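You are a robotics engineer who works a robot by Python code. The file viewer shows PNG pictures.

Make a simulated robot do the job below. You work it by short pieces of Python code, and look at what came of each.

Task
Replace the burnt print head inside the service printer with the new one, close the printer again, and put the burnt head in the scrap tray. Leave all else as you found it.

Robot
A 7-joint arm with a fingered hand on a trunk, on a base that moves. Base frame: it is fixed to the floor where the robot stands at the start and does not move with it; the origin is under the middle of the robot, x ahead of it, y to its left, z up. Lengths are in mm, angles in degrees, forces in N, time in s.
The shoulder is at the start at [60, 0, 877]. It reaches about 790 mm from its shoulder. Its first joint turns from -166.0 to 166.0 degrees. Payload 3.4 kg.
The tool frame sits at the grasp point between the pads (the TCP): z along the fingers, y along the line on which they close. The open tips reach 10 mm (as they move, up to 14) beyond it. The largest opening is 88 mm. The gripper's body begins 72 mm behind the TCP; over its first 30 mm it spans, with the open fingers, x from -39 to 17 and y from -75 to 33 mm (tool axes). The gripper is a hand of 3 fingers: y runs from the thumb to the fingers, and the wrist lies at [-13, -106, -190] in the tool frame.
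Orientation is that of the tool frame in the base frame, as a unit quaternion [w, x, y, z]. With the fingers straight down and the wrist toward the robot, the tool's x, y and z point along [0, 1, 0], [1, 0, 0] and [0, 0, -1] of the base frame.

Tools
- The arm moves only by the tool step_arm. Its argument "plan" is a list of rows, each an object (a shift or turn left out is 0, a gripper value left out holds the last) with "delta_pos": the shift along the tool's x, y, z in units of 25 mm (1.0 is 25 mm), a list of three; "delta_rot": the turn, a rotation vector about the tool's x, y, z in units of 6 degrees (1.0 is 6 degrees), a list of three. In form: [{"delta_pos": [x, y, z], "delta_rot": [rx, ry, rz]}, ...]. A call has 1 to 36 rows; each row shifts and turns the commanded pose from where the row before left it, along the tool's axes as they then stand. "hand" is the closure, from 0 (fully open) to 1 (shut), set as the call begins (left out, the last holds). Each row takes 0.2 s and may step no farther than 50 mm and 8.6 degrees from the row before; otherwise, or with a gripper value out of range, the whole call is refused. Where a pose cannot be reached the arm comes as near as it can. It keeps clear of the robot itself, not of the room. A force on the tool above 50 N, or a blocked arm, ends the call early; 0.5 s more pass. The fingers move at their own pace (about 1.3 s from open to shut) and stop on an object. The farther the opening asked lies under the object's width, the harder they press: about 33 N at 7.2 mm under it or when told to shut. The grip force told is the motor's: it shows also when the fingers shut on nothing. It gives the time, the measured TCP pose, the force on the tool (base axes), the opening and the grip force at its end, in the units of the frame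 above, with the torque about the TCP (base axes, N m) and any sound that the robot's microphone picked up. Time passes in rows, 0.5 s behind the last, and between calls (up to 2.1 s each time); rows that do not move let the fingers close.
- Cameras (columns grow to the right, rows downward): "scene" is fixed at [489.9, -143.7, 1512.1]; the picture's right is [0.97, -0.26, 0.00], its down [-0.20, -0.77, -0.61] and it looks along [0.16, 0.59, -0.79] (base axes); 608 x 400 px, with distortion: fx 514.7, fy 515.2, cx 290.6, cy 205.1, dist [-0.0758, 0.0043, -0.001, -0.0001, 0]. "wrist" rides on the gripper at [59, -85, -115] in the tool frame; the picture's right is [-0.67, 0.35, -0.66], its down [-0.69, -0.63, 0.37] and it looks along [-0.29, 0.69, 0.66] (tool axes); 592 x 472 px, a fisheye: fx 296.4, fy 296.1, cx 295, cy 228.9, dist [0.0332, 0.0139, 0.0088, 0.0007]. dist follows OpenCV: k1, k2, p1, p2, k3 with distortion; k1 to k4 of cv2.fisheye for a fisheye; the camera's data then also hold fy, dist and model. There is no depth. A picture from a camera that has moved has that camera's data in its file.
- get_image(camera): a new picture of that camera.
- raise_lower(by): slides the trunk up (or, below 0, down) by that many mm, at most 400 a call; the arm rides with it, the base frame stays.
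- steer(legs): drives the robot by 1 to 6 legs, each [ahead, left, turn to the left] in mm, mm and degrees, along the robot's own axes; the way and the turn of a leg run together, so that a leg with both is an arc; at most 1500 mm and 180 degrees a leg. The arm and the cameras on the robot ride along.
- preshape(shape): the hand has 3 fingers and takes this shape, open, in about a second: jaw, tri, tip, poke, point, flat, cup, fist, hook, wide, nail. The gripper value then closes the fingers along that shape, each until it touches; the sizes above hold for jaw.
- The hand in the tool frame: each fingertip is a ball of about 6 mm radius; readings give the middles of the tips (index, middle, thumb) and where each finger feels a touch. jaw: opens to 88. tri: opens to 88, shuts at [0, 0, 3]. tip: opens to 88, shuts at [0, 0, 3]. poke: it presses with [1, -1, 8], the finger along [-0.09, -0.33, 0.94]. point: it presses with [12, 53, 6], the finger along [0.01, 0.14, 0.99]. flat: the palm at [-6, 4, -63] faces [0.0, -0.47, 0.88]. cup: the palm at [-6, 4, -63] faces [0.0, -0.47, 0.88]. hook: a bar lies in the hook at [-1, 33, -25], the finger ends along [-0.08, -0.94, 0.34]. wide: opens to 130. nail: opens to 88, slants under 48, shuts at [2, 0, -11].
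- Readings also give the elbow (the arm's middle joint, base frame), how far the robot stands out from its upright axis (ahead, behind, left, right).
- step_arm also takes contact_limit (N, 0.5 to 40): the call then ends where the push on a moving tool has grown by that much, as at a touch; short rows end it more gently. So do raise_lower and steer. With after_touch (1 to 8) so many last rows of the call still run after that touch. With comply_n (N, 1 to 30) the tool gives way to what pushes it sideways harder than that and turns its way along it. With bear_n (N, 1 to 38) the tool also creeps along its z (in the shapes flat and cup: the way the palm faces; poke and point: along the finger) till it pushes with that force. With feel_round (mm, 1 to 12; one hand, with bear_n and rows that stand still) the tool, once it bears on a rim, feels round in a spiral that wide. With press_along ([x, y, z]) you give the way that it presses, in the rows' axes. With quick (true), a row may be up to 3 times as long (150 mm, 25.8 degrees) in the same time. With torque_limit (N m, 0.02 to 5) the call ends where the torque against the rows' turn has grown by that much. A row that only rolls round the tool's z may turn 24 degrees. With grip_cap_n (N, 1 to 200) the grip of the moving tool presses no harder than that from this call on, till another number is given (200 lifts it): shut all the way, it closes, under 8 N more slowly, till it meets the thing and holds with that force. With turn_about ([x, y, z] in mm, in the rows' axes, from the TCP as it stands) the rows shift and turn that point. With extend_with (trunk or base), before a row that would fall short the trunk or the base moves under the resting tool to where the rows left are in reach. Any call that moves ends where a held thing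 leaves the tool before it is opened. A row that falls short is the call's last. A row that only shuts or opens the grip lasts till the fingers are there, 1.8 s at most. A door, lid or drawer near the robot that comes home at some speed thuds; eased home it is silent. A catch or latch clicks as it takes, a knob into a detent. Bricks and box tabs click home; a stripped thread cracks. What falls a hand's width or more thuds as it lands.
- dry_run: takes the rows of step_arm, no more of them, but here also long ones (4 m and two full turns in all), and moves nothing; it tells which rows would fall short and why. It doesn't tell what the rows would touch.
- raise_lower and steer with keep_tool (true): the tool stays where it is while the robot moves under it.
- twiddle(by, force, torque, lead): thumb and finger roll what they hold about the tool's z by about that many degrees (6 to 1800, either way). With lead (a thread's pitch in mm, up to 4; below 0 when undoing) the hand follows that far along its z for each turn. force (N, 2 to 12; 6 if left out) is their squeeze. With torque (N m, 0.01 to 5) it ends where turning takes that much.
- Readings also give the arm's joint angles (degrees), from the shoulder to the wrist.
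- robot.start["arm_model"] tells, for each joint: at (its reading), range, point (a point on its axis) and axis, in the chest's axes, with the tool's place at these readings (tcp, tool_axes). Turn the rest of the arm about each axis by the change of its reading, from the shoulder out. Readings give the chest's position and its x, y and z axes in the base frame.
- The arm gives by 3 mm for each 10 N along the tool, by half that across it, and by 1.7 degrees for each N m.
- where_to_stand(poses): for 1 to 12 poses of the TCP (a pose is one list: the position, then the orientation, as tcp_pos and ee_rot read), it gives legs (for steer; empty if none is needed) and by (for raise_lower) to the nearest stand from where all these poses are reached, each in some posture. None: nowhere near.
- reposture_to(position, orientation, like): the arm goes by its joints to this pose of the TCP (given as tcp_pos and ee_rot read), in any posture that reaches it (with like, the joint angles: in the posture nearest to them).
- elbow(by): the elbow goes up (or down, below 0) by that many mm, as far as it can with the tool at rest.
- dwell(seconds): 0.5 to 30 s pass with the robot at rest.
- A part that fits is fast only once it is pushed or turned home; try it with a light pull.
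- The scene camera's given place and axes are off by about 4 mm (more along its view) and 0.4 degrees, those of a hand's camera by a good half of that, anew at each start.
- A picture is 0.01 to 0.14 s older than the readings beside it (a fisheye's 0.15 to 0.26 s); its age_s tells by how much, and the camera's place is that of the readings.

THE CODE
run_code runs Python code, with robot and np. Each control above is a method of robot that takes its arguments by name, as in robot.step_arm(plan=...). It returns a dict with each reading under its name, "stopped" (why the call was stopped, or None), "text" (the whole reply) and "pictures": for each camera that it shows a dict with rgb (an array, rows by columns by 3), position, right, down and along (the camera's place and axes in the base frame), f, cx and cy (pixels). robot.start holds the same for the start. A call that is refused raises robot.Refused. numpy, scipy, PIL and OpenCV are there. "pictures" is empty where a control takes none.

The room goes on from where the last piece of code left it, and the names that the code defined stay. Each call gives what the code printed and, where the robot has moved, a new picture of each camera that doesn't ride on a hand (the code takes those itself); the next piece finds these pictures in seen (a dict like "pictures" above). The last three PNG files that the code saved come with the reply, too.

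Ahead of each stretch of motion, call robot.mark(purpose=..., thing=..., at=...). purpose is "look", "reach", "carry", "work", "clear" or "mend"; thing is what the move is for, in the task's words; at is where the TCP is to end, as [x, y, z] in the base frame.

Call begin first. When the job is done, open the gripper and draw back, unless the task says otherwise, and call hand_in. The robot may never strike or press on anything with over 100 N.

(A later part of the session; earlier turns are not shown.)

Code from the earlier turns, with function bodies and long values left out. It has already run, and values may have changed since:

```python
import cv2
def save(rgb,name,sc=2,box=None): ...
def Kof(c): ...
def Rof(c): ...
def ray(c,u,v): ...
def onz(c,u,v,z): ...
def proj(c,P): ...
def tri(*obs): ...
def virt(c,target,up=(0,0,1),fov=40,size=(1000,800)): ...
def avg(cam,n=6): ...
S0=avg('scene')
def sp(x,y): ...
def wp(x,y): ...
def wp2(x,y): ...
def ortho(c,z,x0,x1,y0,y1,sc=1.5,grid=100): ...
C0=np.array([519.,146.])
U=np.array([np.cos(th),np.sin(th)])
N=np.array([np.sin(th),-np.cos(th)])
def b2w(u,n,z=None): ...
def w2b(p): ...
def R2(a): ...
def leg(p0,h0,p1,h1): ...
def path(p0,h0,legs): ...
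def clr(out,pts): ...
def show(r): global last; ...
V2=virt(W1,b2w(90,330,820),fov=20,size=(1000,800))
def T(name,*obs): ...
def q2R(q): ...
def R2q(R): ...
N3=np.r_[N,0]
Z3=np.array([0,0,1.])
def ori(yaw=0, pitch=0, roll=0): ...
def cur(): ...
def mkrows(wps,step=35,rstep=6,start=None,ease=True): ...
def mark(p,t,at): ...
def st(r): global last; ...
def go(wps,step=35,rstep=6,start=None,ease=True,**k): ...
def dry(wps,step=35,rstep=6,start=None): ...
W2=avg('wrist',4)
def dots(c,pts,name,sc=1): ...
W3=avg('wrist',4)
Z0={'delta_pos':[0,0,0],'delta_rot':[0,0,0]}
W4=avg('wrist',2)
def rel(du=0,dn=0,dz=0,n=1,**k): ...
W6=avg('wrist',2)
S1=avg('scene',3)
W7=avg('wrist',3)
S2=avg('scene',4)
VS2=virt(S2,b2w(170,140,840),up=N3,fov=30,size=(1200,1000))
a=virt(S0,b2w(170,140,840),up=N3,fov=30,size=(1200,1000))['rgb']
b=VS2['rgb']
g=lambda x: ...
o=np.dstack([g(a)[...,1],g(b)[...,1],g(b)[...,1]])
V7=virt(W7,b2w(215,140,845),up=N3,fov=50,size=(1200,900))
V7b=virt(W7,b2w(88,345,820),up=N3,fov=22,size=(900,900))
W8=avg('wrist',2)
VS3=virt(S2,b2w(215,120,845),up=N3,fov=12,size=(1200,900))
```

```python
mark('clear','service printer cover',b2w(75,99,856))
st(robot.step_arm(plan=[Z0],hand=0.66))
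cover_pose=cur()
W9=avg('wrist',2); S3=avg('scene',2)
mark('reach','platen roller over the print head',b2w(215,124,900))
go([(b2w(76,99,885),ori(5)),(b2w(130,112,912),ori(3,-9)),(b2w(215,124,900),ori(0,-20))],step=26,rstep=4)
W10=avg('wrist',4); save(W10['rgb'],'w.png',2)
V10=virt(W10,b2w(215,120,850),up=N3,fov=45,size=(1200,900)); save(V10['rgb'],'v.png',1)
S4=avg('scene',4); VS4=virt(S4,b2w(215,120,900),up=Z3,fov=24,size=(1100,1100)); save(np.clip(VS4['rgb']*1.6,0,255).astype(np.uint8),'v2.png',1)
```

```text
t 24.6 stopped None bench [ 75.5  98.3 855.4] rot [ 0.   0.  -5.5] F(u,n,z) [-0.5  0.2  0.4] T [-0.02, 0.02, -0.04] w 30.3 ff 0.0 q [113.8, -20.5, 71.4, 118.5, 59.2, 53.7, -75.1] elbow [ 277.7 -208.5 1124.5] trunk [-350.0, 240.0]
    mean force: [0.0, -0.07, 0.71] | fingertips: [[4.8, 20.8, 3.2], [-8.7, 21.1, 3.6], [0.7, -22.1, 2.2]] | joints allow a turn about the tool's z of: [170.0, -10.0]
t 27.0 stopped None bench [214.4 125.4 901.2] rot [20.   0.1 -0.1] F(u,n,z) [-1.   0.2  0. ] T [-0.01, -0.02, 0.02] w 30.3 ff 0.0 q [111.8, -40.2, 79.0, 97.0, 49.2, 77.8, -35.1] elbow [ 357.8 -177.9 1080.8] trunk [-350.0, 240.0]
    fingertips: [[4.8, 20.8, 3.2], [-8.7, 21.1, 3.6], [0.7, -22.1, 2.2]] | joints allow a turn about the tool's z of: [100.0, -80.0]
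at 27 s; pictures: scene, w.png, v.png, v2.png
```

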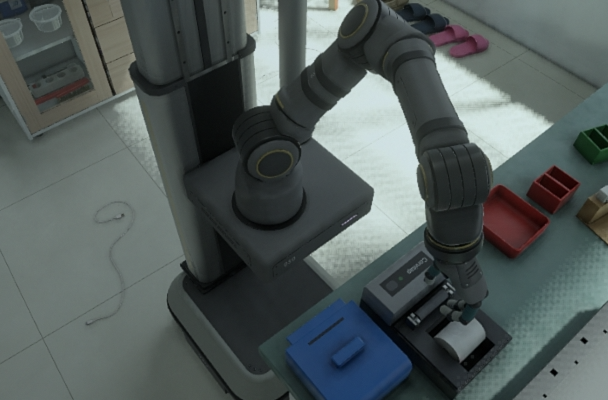

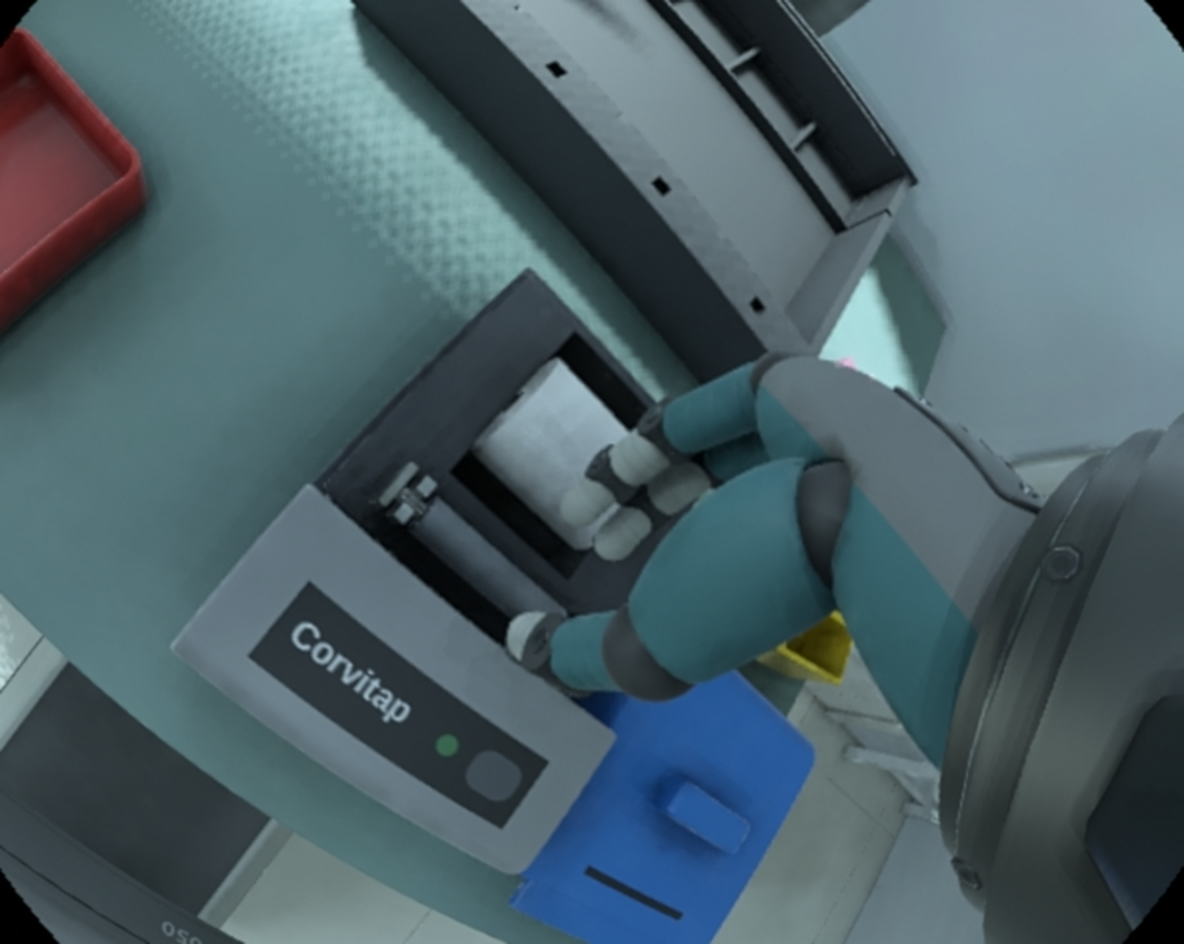

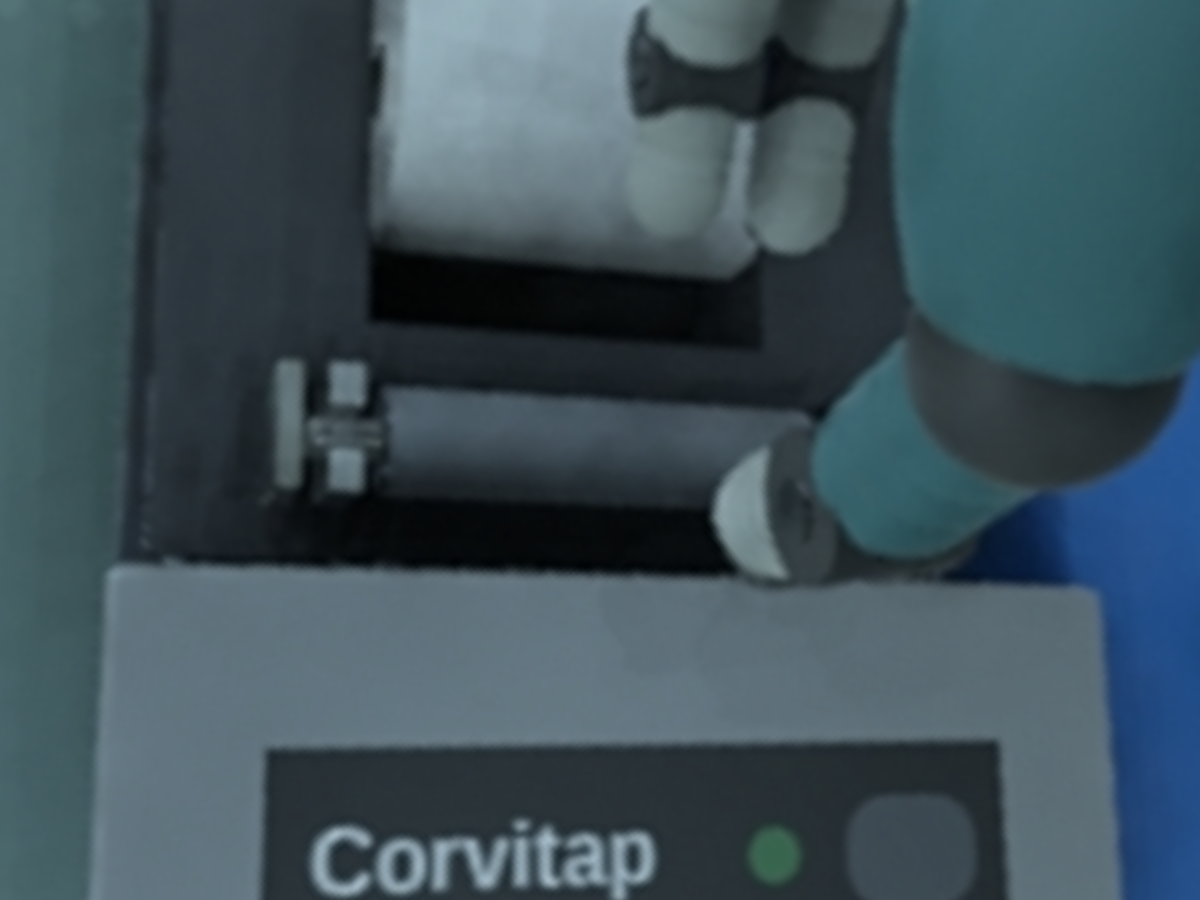

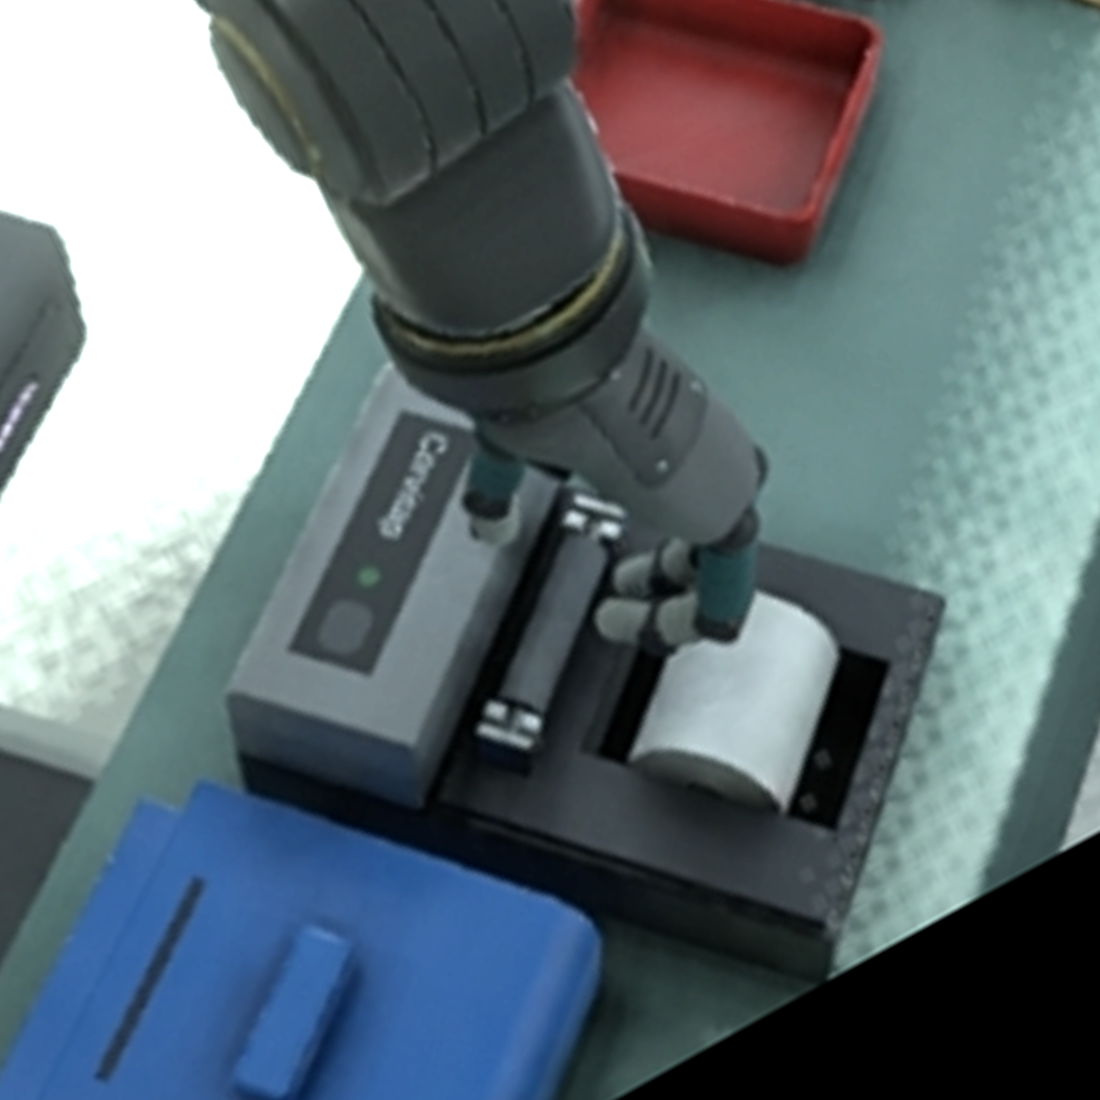

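```python
p,R=cur()
def TT(name,*obs):
    q,e=tri(*obs); print(name,'tool',R.inv().apply(q-p),'bench',w2b(q),e)
w=lambda x,y:(W10,x/2-.25,y/2-.25)
TT('idx tip',w(580,508),(VS4,632,576))
TT('mid tip',w(614,540),(VS4,617,619))
TT('idx DIP',w(612,475),(VS4,662,566))
TT('mid DIP',w(648,507),(VS4,656,622))
TT('mid PIP',w(700,462),(VS4,716,618))
TT('th tip',w(530,638),(VS4,494,524))
TT('th IP',w(555,655),(VS4,489,497))
print(proj(W10,[p+R.apply(t) for t in last['fingertips']])*2, proj(VS4,[p+R.apply(t) for t in last['fingertips']]))
T('postL back',(V10,347,382),(V7,371,529),(VS2,361,535))
T('postL front',(V10,346,470),(VS3,313,485),(V7,364,590))
T('axle L',(V10,346,433),(VS3,335,440))
T('hous BL',(V10,110,566),(V7,141,676)); T('hous BR',(V10,1100,590),(V7,968,420))
T('well FL',(V10,370,321),(VS3,410,288)); T('well FR',(V10,762,350),(VS3,795,317))
for z in (850,853,856): print(z,[w2b(onz(V10,*q,z)) for q in [(385,386),(385,497),(700,403),(700,508),(310,433)]])
for z in (850,853,856): print(z,[w2b(onz(VS3,*q,z)) for q in [(380,392),(380,502),(730,420),(730,528)]])
print([w2b(onz(V10,*q,z)) for q in [(372,250),(735,278)] for z in (842,)], w2b(onz(*w(556,358),850)))
Vx=virt(W10,b2w(235,118,850),up=N3,fov=22,size=(1200,800)); save(np.clip((Vx['rgb']/255.)**.55*300,0,255).astype(np.uint8),'v.png',1)
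Vy=virt(S4,b2w(200,120,850),up=Z3,fov=9,size=(1000,1000)); save(np.clip((Vy['rgb']/255.)**.55*330,0,255).astype(np.uint8),'v2.png',1)
```

```text
idx tip tool [ 4.7 19.1  2.5] bench [219.2 142.5 892.3] [0.5, 0.5]
mid tip tool [-9.7 19.8  2.7] bench [204.7 143.1 891.8] [0.6, 0.6]
idx DIP tool [ 6.  24.6 -9. ] bench [220.4 151.6 901.3] [0.4, 0.4]
mid DIP tool [-10.   28.9  -6.9] bench [204.4 154.9 897.8] [0.1, 0.1]
mid PIP tool [ -9.9  40.4 -23.3] bench [204.6 171.4 909.3] [0.4, 0.4]
th tip tool [ -0.2 -22.2   3.3] bench [214.2 103.4 905.7] [0.3, 0.3]
th IP tool [ -0.9 -28.3  -9.6] bench [213.3 102.1 919.9] [0.7, 0.7]
[[580.3 502.4]
 [611.1 532.8]
 [530.4 633. ]] [[634.8 579.8]
 [619.3 619.8]
 [495.7 520.1]]
postL back [798.9 132.4 859.6] bench [250.4 125.8 859.6] [1.2, 2.0, 1.0]
postL front [794.3 142.5 859.4] bench [250.3 114.7 859.4] [1.1, 1.0, 1.9]
axle L [796.6 138.1 854.7] bench [250.6 119.6 854.7] [0.3, 0.3]
hous BL [813.  166.4 873.9] bench [277.  100.5 873.9] [1.1, 1.1]
hous BR [699.4 115.7 874.5] bench [152.7 100.8 874.5] [0.8, 0.8]
well FL [800.4 118.9 841.1] bench [246.3 138.8 841.1] [0.7, 0.7]
well FR [746.4  94.6 841.9] bench [187.1 139.1 841.9] [0.7, 0.7]
850 [array([245., 127., 850.]), array([244.5, 112.1, 850. ]), array([200.1, 127.6, 850. ]), array([200.3, 112.5, 850. ]), array([254.5, 120. , 850. ])]
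853 [array([245.4, 126.3, 853. ]), array([245. , 111.6, 853. ]), array([201.3, 126.9, 853. ]), array([201.5, 112.1, 853. ]), array([254.8, 119.4, 853. ])]
856 [array([245.9, 125.6, 856. ]), array([245.5, 111.1, 856. ]), array([202.5, 126.2, 856. ]), array([202.7, 111.6, 856. ]), array([255.1, 118.8, 856. ])]
850 [array([246.4, 126.2, 850. ]), array([246.5, 110.9, 850. ]), array([192.8, 126.6, 850. ]), array([192.8, 112.1, 850. ])]
853 [array([244.6, 126.8, 853. ]), array([244.7, 111.6, 853. ]), array([191.3, 127.2, 853. ]), array([191.2, 112.8, 853. ])]
856 [array([242.8, 127.3, 856. ]), array([243. , 112.2, 856. ]), array([189.8, 127.8, 856. ]), array([189.7, 113.4, 856. ])]
[array([246.1, 148.3, 842. ]), array([191. , 149.4, 842. ])] [246.1 195.1 850. ]
at 27 s; pictures: v.png, v2.png
```

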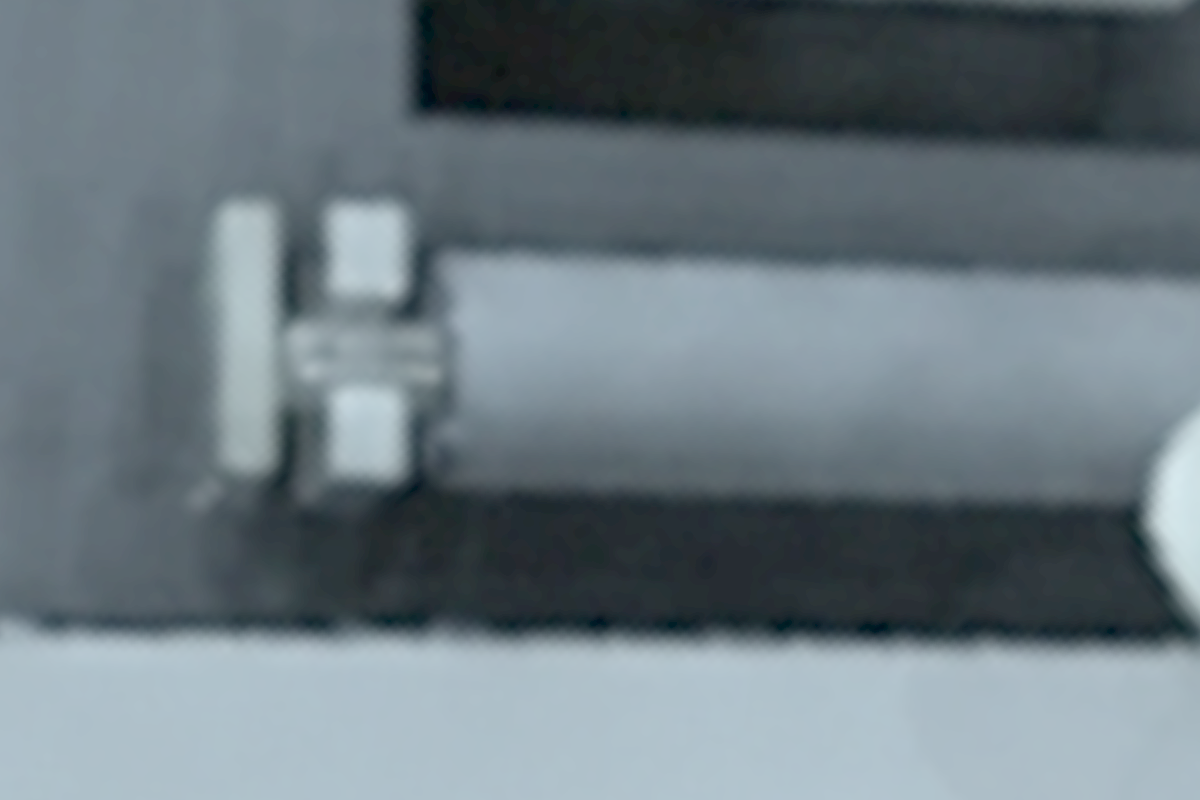

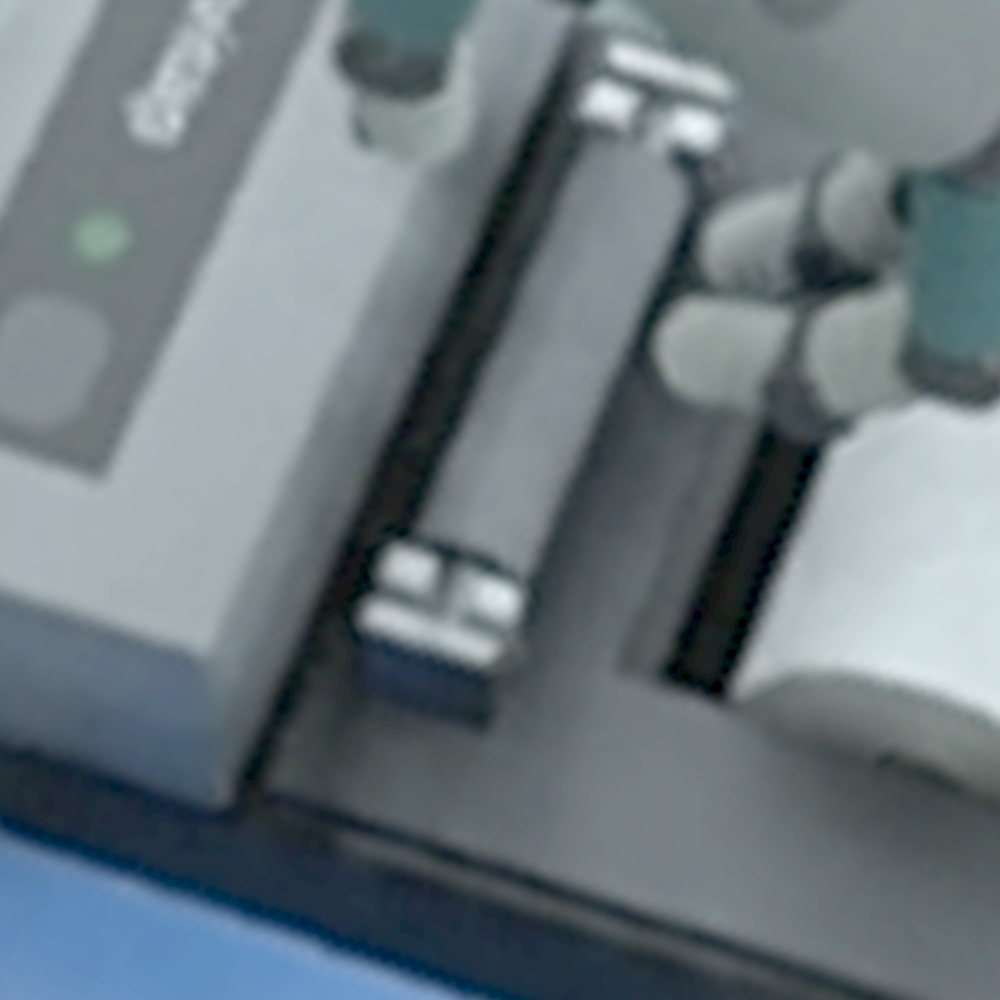

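```python
# camera in tool frame
camT=dict(W10); camT['position']=R.inv().apply(W10['position']-p)
for k in ('right','down','along'): camT[k]=R.inv().apply(W10[k])
def onx(u,v,x): 
    d=ray(camT,u/2-.25,v/2-.25);o=camT['position'];return o+d*(x-o[0])/d[0]
def sideview(W,x,name=None):
    ys=np.arange(-70,70,1/6);zs=np.arange(-80,25,1/6);Y,Z=np.meshgrid(ys,zs)
    px=proj(camT,np.c_[np.full(Y.size,x),Y.ravel(),Z.ravel()]).reshape(Y.shape+(2,)).astype(np.float32)
    im=cv2.remap(W['rgb'],px[...,0],px[...,1],cv2.INTER_CUBIC).copy()
    for y in range(-60,70,20):
        for z in range(-60,25,20): cv2.drawMarker(im,(int((y+70)*6),int((z+80)*6)),(255,255,0),0,8)
    return im
save(np.vstack([np.hstack([sideview(W10,2),sideview(W6,2)]),np.hstack([sideview(W3,2),sideview(W2,2)])]),'v.png',1)
VS1=virt(S1,b2w(215,160,985),up=Z3,fov=16,size=(900,900)); save(np.clip(VS1['rgb']*1.8,0,255).astype(np.uint8),'v2.png',1)
VS0=virt(S0,[421,367,1100],up=Z3,fov=20,size=(900,900)); save(np.clip(VS0['rgb']*1.8,0,255).astype(np.uint8),'v3.png',1)
```

```text
at 27 s; pictures: v.png, v2.png, v3.png
```

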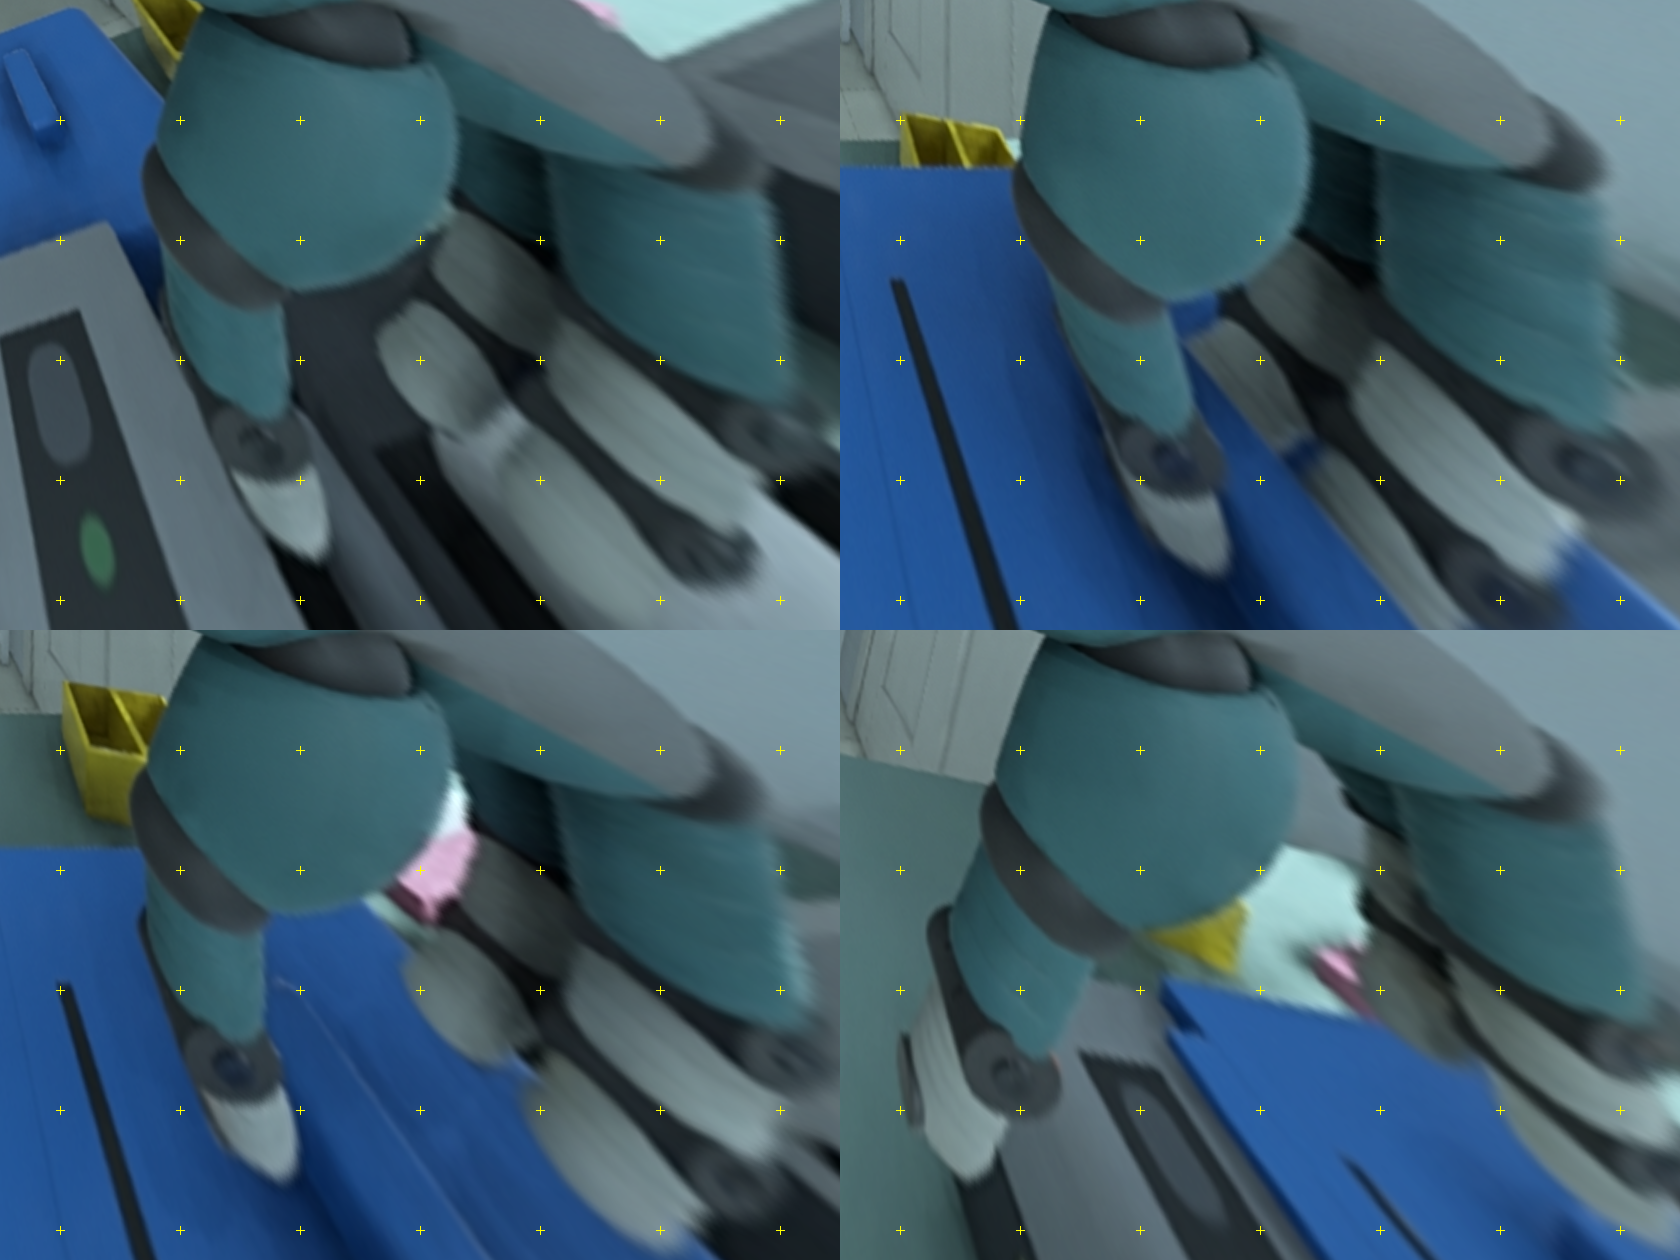

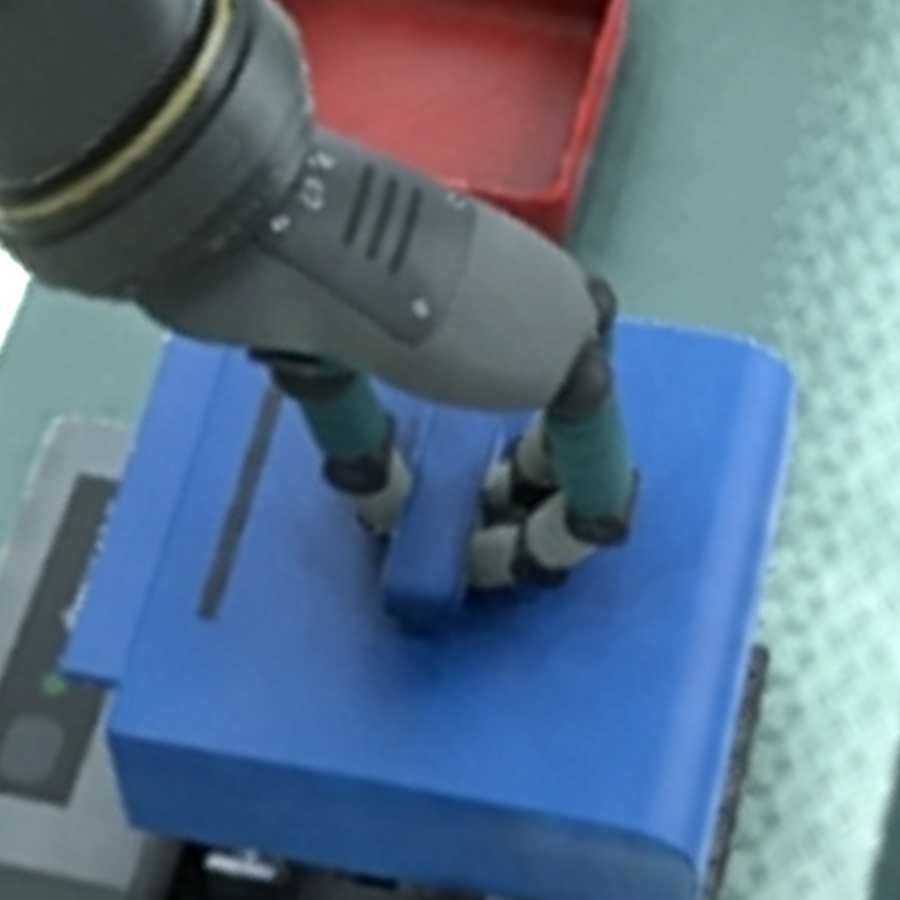

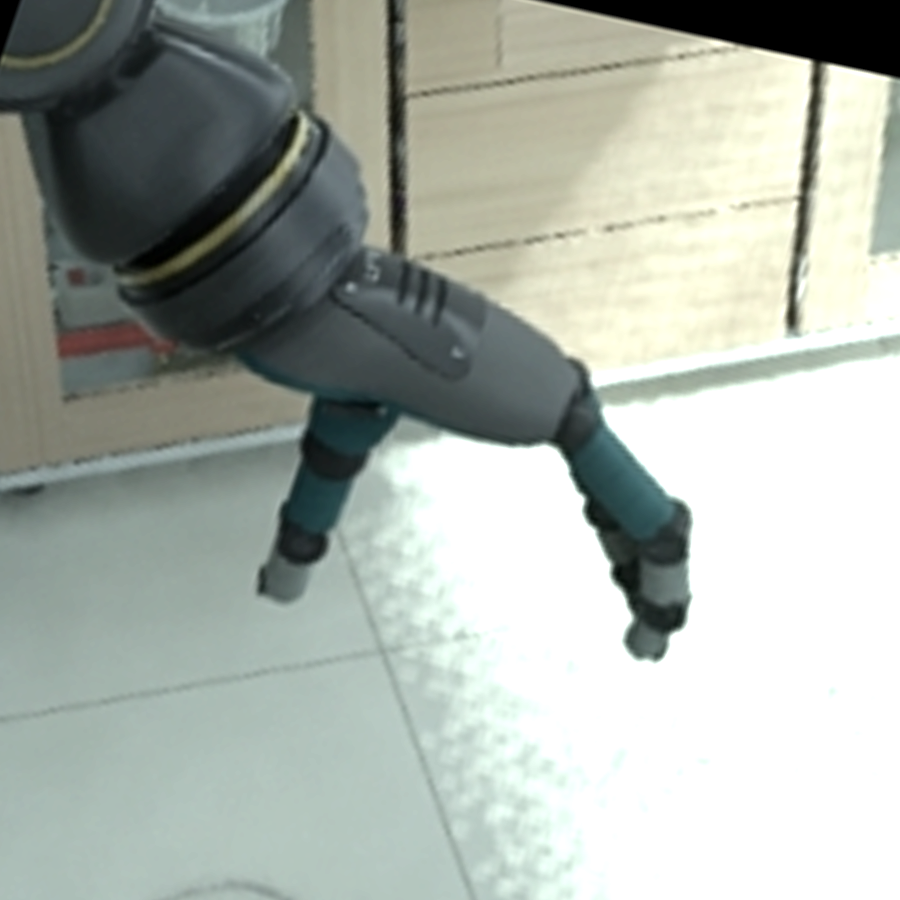

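```python
def avgf(cam,n=12):
    ims=[robot.get_image(camera=cam)['pictures'][cam] for _ in range(n)]
    c=dict(ims[-1]); c['rgb']=np.mean([i['rgb'] for i in ims],0).astype(np.float32); return c
Wf=avgf('wrist',16); Sf=avgf('scene',16)
def bortho(c,z,u0,u1,n0,n1,sc=8):
    us=np.arange(u1,u0,-1/sc); ns=np.arange(n1,n0,-1/sc); A,B=np.meshgrid(us,ns)
    P=np.c_[C0+A.reshape(-1,1)*U+B.reshape(-1,1)*N,np.full(A.size,z)]
    px=proj(c,P).reshape(A.shape+(2,)).astype(np.float32)
    return cv2.remap(c['rgb'],px[...,0],px[...,1],cv2.INTER_LANCZOS4)
def ticks(im,u0,u1,n0,n1,sc=8,g=10):
    im=np.ascontiguousarray(np.clip(im,0,255).astype(np.uint8))
    for u in range(int(np.ceil(u0/g))*g,int(u1),g):
        x=int((u1-u)*sc); cv2.line(im,(x,0),(x,8),(255,255,0),1); cv2.putText(im,str(u),(x-12,20),0,.38,(255,255,0))
    for n in range(int(np.ceil(n0/g))*g,int(n1),g):
        y=int((n1-n)*sc); cv2.line(im,(0,y),(8,y),(255,255,0),1); cv2.putText(im,str(n),(10,y+4),0,.38,(255,255,0))
    return im
def gam(im,g=.55,k=300): return np.clip((np.maximum(im.astype(float),0)/255.)**g*k,0,255)
bx=(150,285,90,160)
A=bortho(Wf,847,*bx);B=bortho(Sf,847,*bx)
save(np.vstack([ticks(gam(A,.7,420),*bx),ticks(gam(B,.7,560),*bx)]),'v.png',1)
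for nm,I in(('w',A),('s',B)):
    pr=I[:,int((285-238)*8):int((285-205)*8)].mean(1)
    print(nm);print([(round(160-i/8,1),tuple(int(x) for x in pr[i].round())) for i in range(200,500,8)])
top=onz(V7b,398,443,831.3); d=ray(V7b,385,535);o=V7b['position'];t=np.dot((top-o)[:2],d[:2])/np.dot(d[:2],d[:2]);print('new head bottom',w2b(o+t*d))
```

```text
w
[(135.0, (31, 38, 43)), (134.0, (30, 37, 42)), (133.0, (29, 36, 41)), (132.0, (28, 35, 40)), (131.0, (25, 32, 36)), (130.0, (24, 30, 35)), (129.0, (20, 27, 32)), (128.0, (39, 49, 56)), (127.0, (66, 80, 89)), (126.0, (69, 84, 94)), (125.0, (70, 85, 95)), (124.0, (70, 85, 95)), (123.0, (68, 83, 93)), (122.0, (66, 80, 90)), (121.0, (62, 76, 85)), (120.0, (58, 71, 80)), (119.0, (54, 66, 74)), (118.0, (47, 59, 66)), (117.0, (41, 51, 57)), (116.0, (36, 45, 51)), (115.0, (31, 40, 45)), (114.0, (30, 37, 41)), (113.0, (21, 27, 30)), (112.0, (6, 10, 12)), (111.0, (6, 9, 10)), (110.0, (6, 9, 10)), (109.0, (6, 8, 10)), (108.0, (6, 8, 10)), (107.0, (6, 9, 11)), (106.0, (6, 9, 11)), (105.0, (5, 8, 10)), (104.0, (8, 13, 16)), (103.0, (58, 70, 76)), (102.0, (94, 110, 119)), (101.0, (94, 112, 121)), (100.0, (93, 111, 121)), (99.0, (93, 112, 121)), (98.0, (94, 112, 122))]
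s
[(135.0, (36, 42, 42)), (134.0, (35, 41, 41)), (133.0, (34, 40, 40)), (132.0, (33, 38, 39)), (131.0, (30, 35, 36)), (130.0, (24, 28, 29)), (129.0, (15, 19, 20)), (128.0, (7, 11, 13)), (127.0, (8, 12, 14)), (126.0, (24, 29, 31)), (125.0, (41, 47, 50)), (124.0, (47, 54, 58)), (123.0, (49, 56, 60)), (122.0, (50, 58, 61)), (121.0, (51, 58, 62)), (120.0, (50, 58, 62)), (119.0, (50, 58, 62)), (118.0, (50, 58, 62)), (117.0, (49, 56, 60)), (116.0, (46, 53, 56)), (115.0, (42, 49, 52)), (114.0, (39, 46, 49)), (113.0, (38, 43, 46)), (112.0, (30, 35, 37)), (111.0, (15, 19, 20)), (110.0, (5, 7, 8)), (109.0, (5, 7, 7)), (108.0, (6, 7, 8)), (107.0, (5, 6, 6)), (106.0, (3, 4, 4)), (105.0, (1, 3, 3)), (104.0, (5, 8, 8)), (103.0, (18, 22, 23)), (102.0, (28, 33, 35)), (101.0, (31, 36, 38)), (100.0, (33, 39, 41)), (99.0, (36, 42, 45)), (98.0, (40, 47, 49))]
new head bottom [ 97.1 321.2 815.4]
at 27 s; pictures: v.png
```

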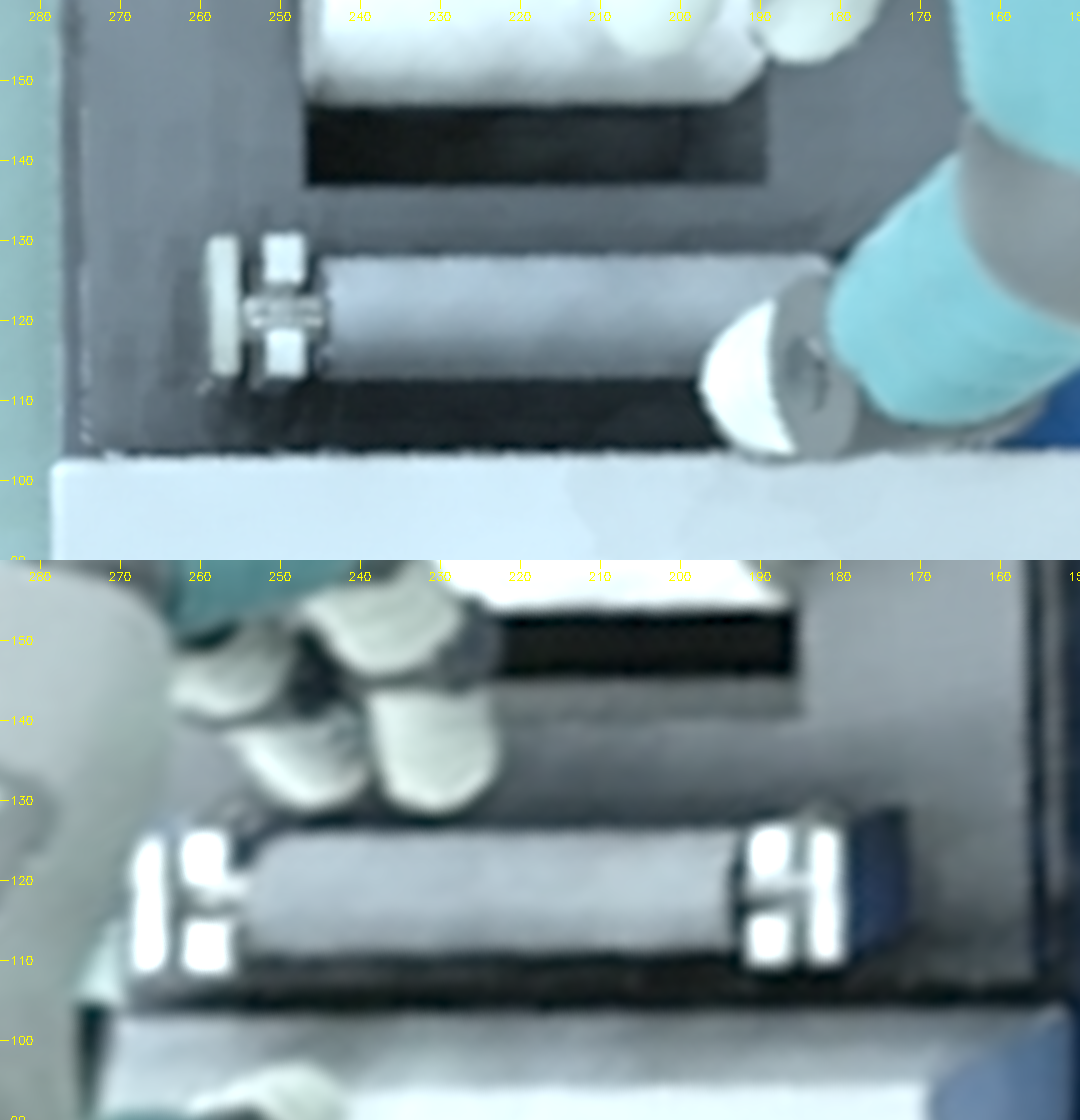

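```python
wp_=[(b2w(215,225,905),ori(0,-42))]
dry(wp_,rstep=5)
mark('look','burnt print head',b2w(215,225,905))
go(wp_,step=26,rstep=5)
W11=avgf('wrist',8); save(W11['rgb'].astype(np.uint8),'w.png',2)
V11=virt(W11,b2w(215,130,845),up=Z3,fov=36,size=(1400,1000)); save(gam(V11['rgb'],.65,400).astype(np.uint8),'v.png',1)
```

```text
would fall short: row 5, 6 (row 5: joint 1 at its end (1 is at the shoulder); short by 7.0 mm and 1.0 degrees; the last pose is in reach with the trunk moved by 50.0 mm; with extend_with the robot looks for a place from which the rows are in reach)
fingertips at the last pose, as now bent (base frame): [[817.0, 19.0, 889.0], [804.0, 14.0, 889.0], [800.0, 46.0, 919.0]]
t 29.5 stopped None bench [216.2 207.3 904.9] rot [38.4  0.1 -0.2] F(u,n,z) [-0.4 -0.8  0.7] T [0.0, 0.03, 0.0] w 30.3 ff 0.0 q [162.6, -57.1, 108.7, 34.1, 56.2, 108.8, -16.2] elbow [ 254.7  -45.2 1008. ] trunk [-350.0, 240.0]
    fingertips: [[4.8, 20.8, 3.2], [-8.7, 21.1, 3.6], [0.7, -22.1, 2.2]] | out of reach, approached as far as the arm can: row 5 (row 5: joint 1 at its end (1 is at the shoulder); short by 7.0 mm and 1.0 degrees) | joints allow a turn about the tool's z of: [30.0, 0.0]
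at 30 s; pictures: scene, w.png, v.png
```

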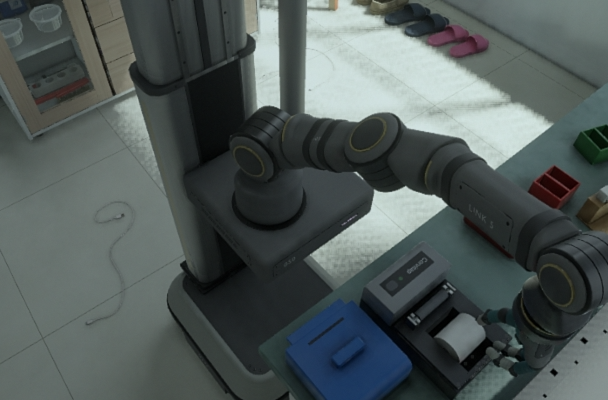

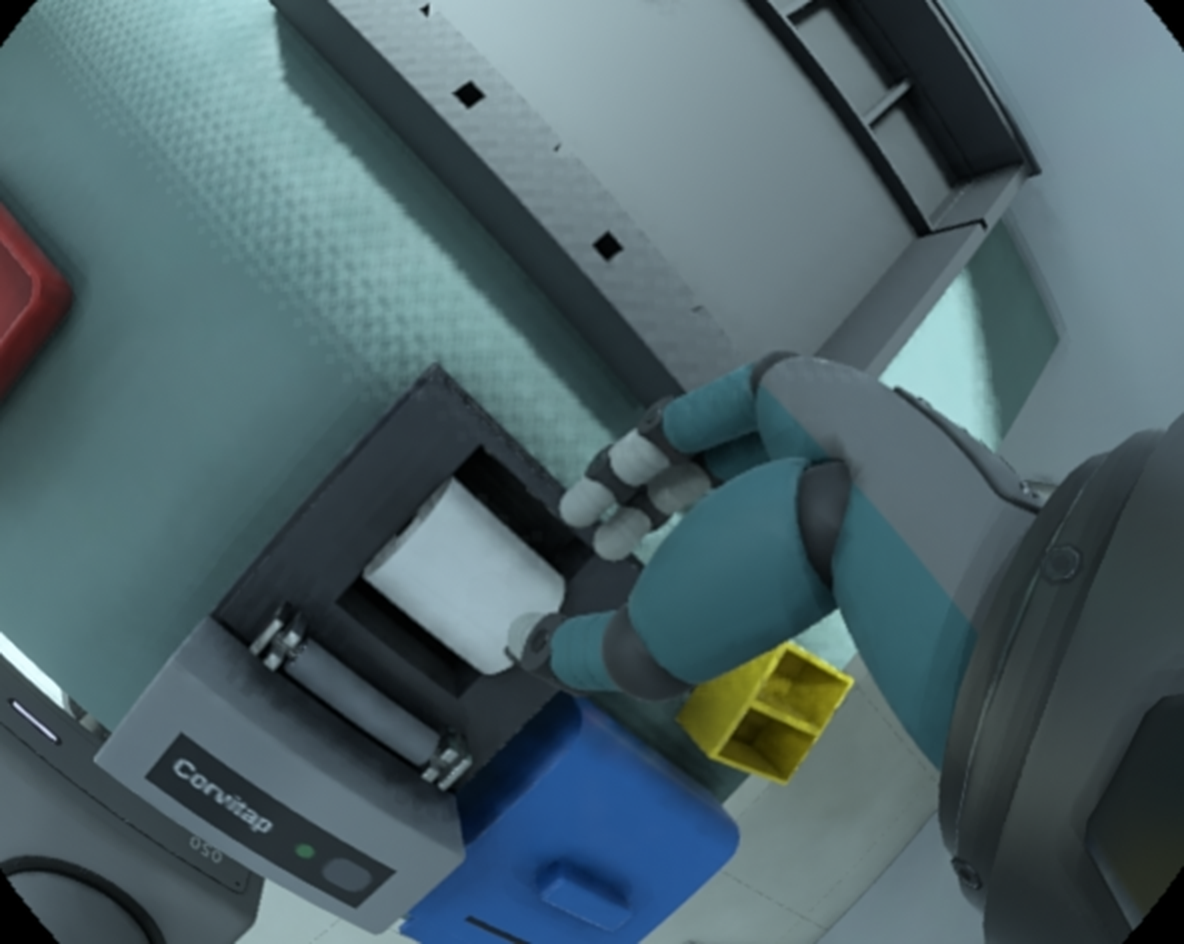

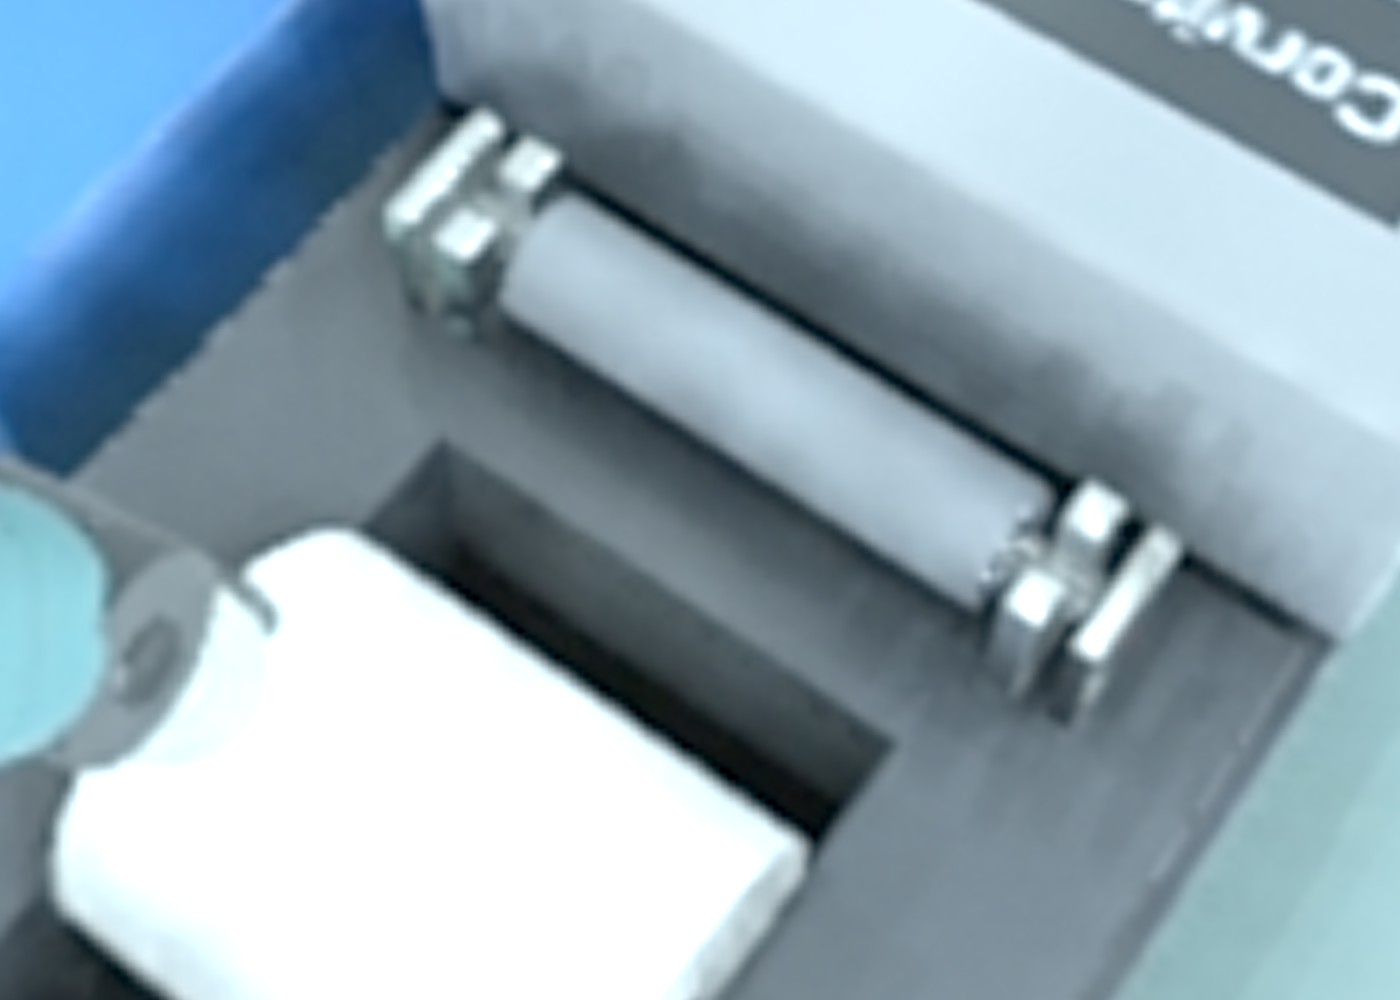

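```python
W11=avgf('wrist',24)
V11=virt(W11,b2w(225,180,830),up=N3,fov=34,size=(1200,1100)); save(gam(V11['rgb'],.5,480).astype(np.uint8),'v.png',1)
print(w2b(W11['position']))
bx=(150,285,90,235)
save(ticks(gam(bortho(W11,841,*bx),.6,420),*bx),'v2.png',1)
S2f=dict(S2);S2f['rgb']=S2['rgb'].astype(np.float32)
save(ticks(gam(bortho(S2f,841,*bx),.6,520),*bx),'v3.png',1)
```

```text
[ 275.   211.2 1046.8]
at 30 s; pictures: v.png, v2.png, v3.png
```

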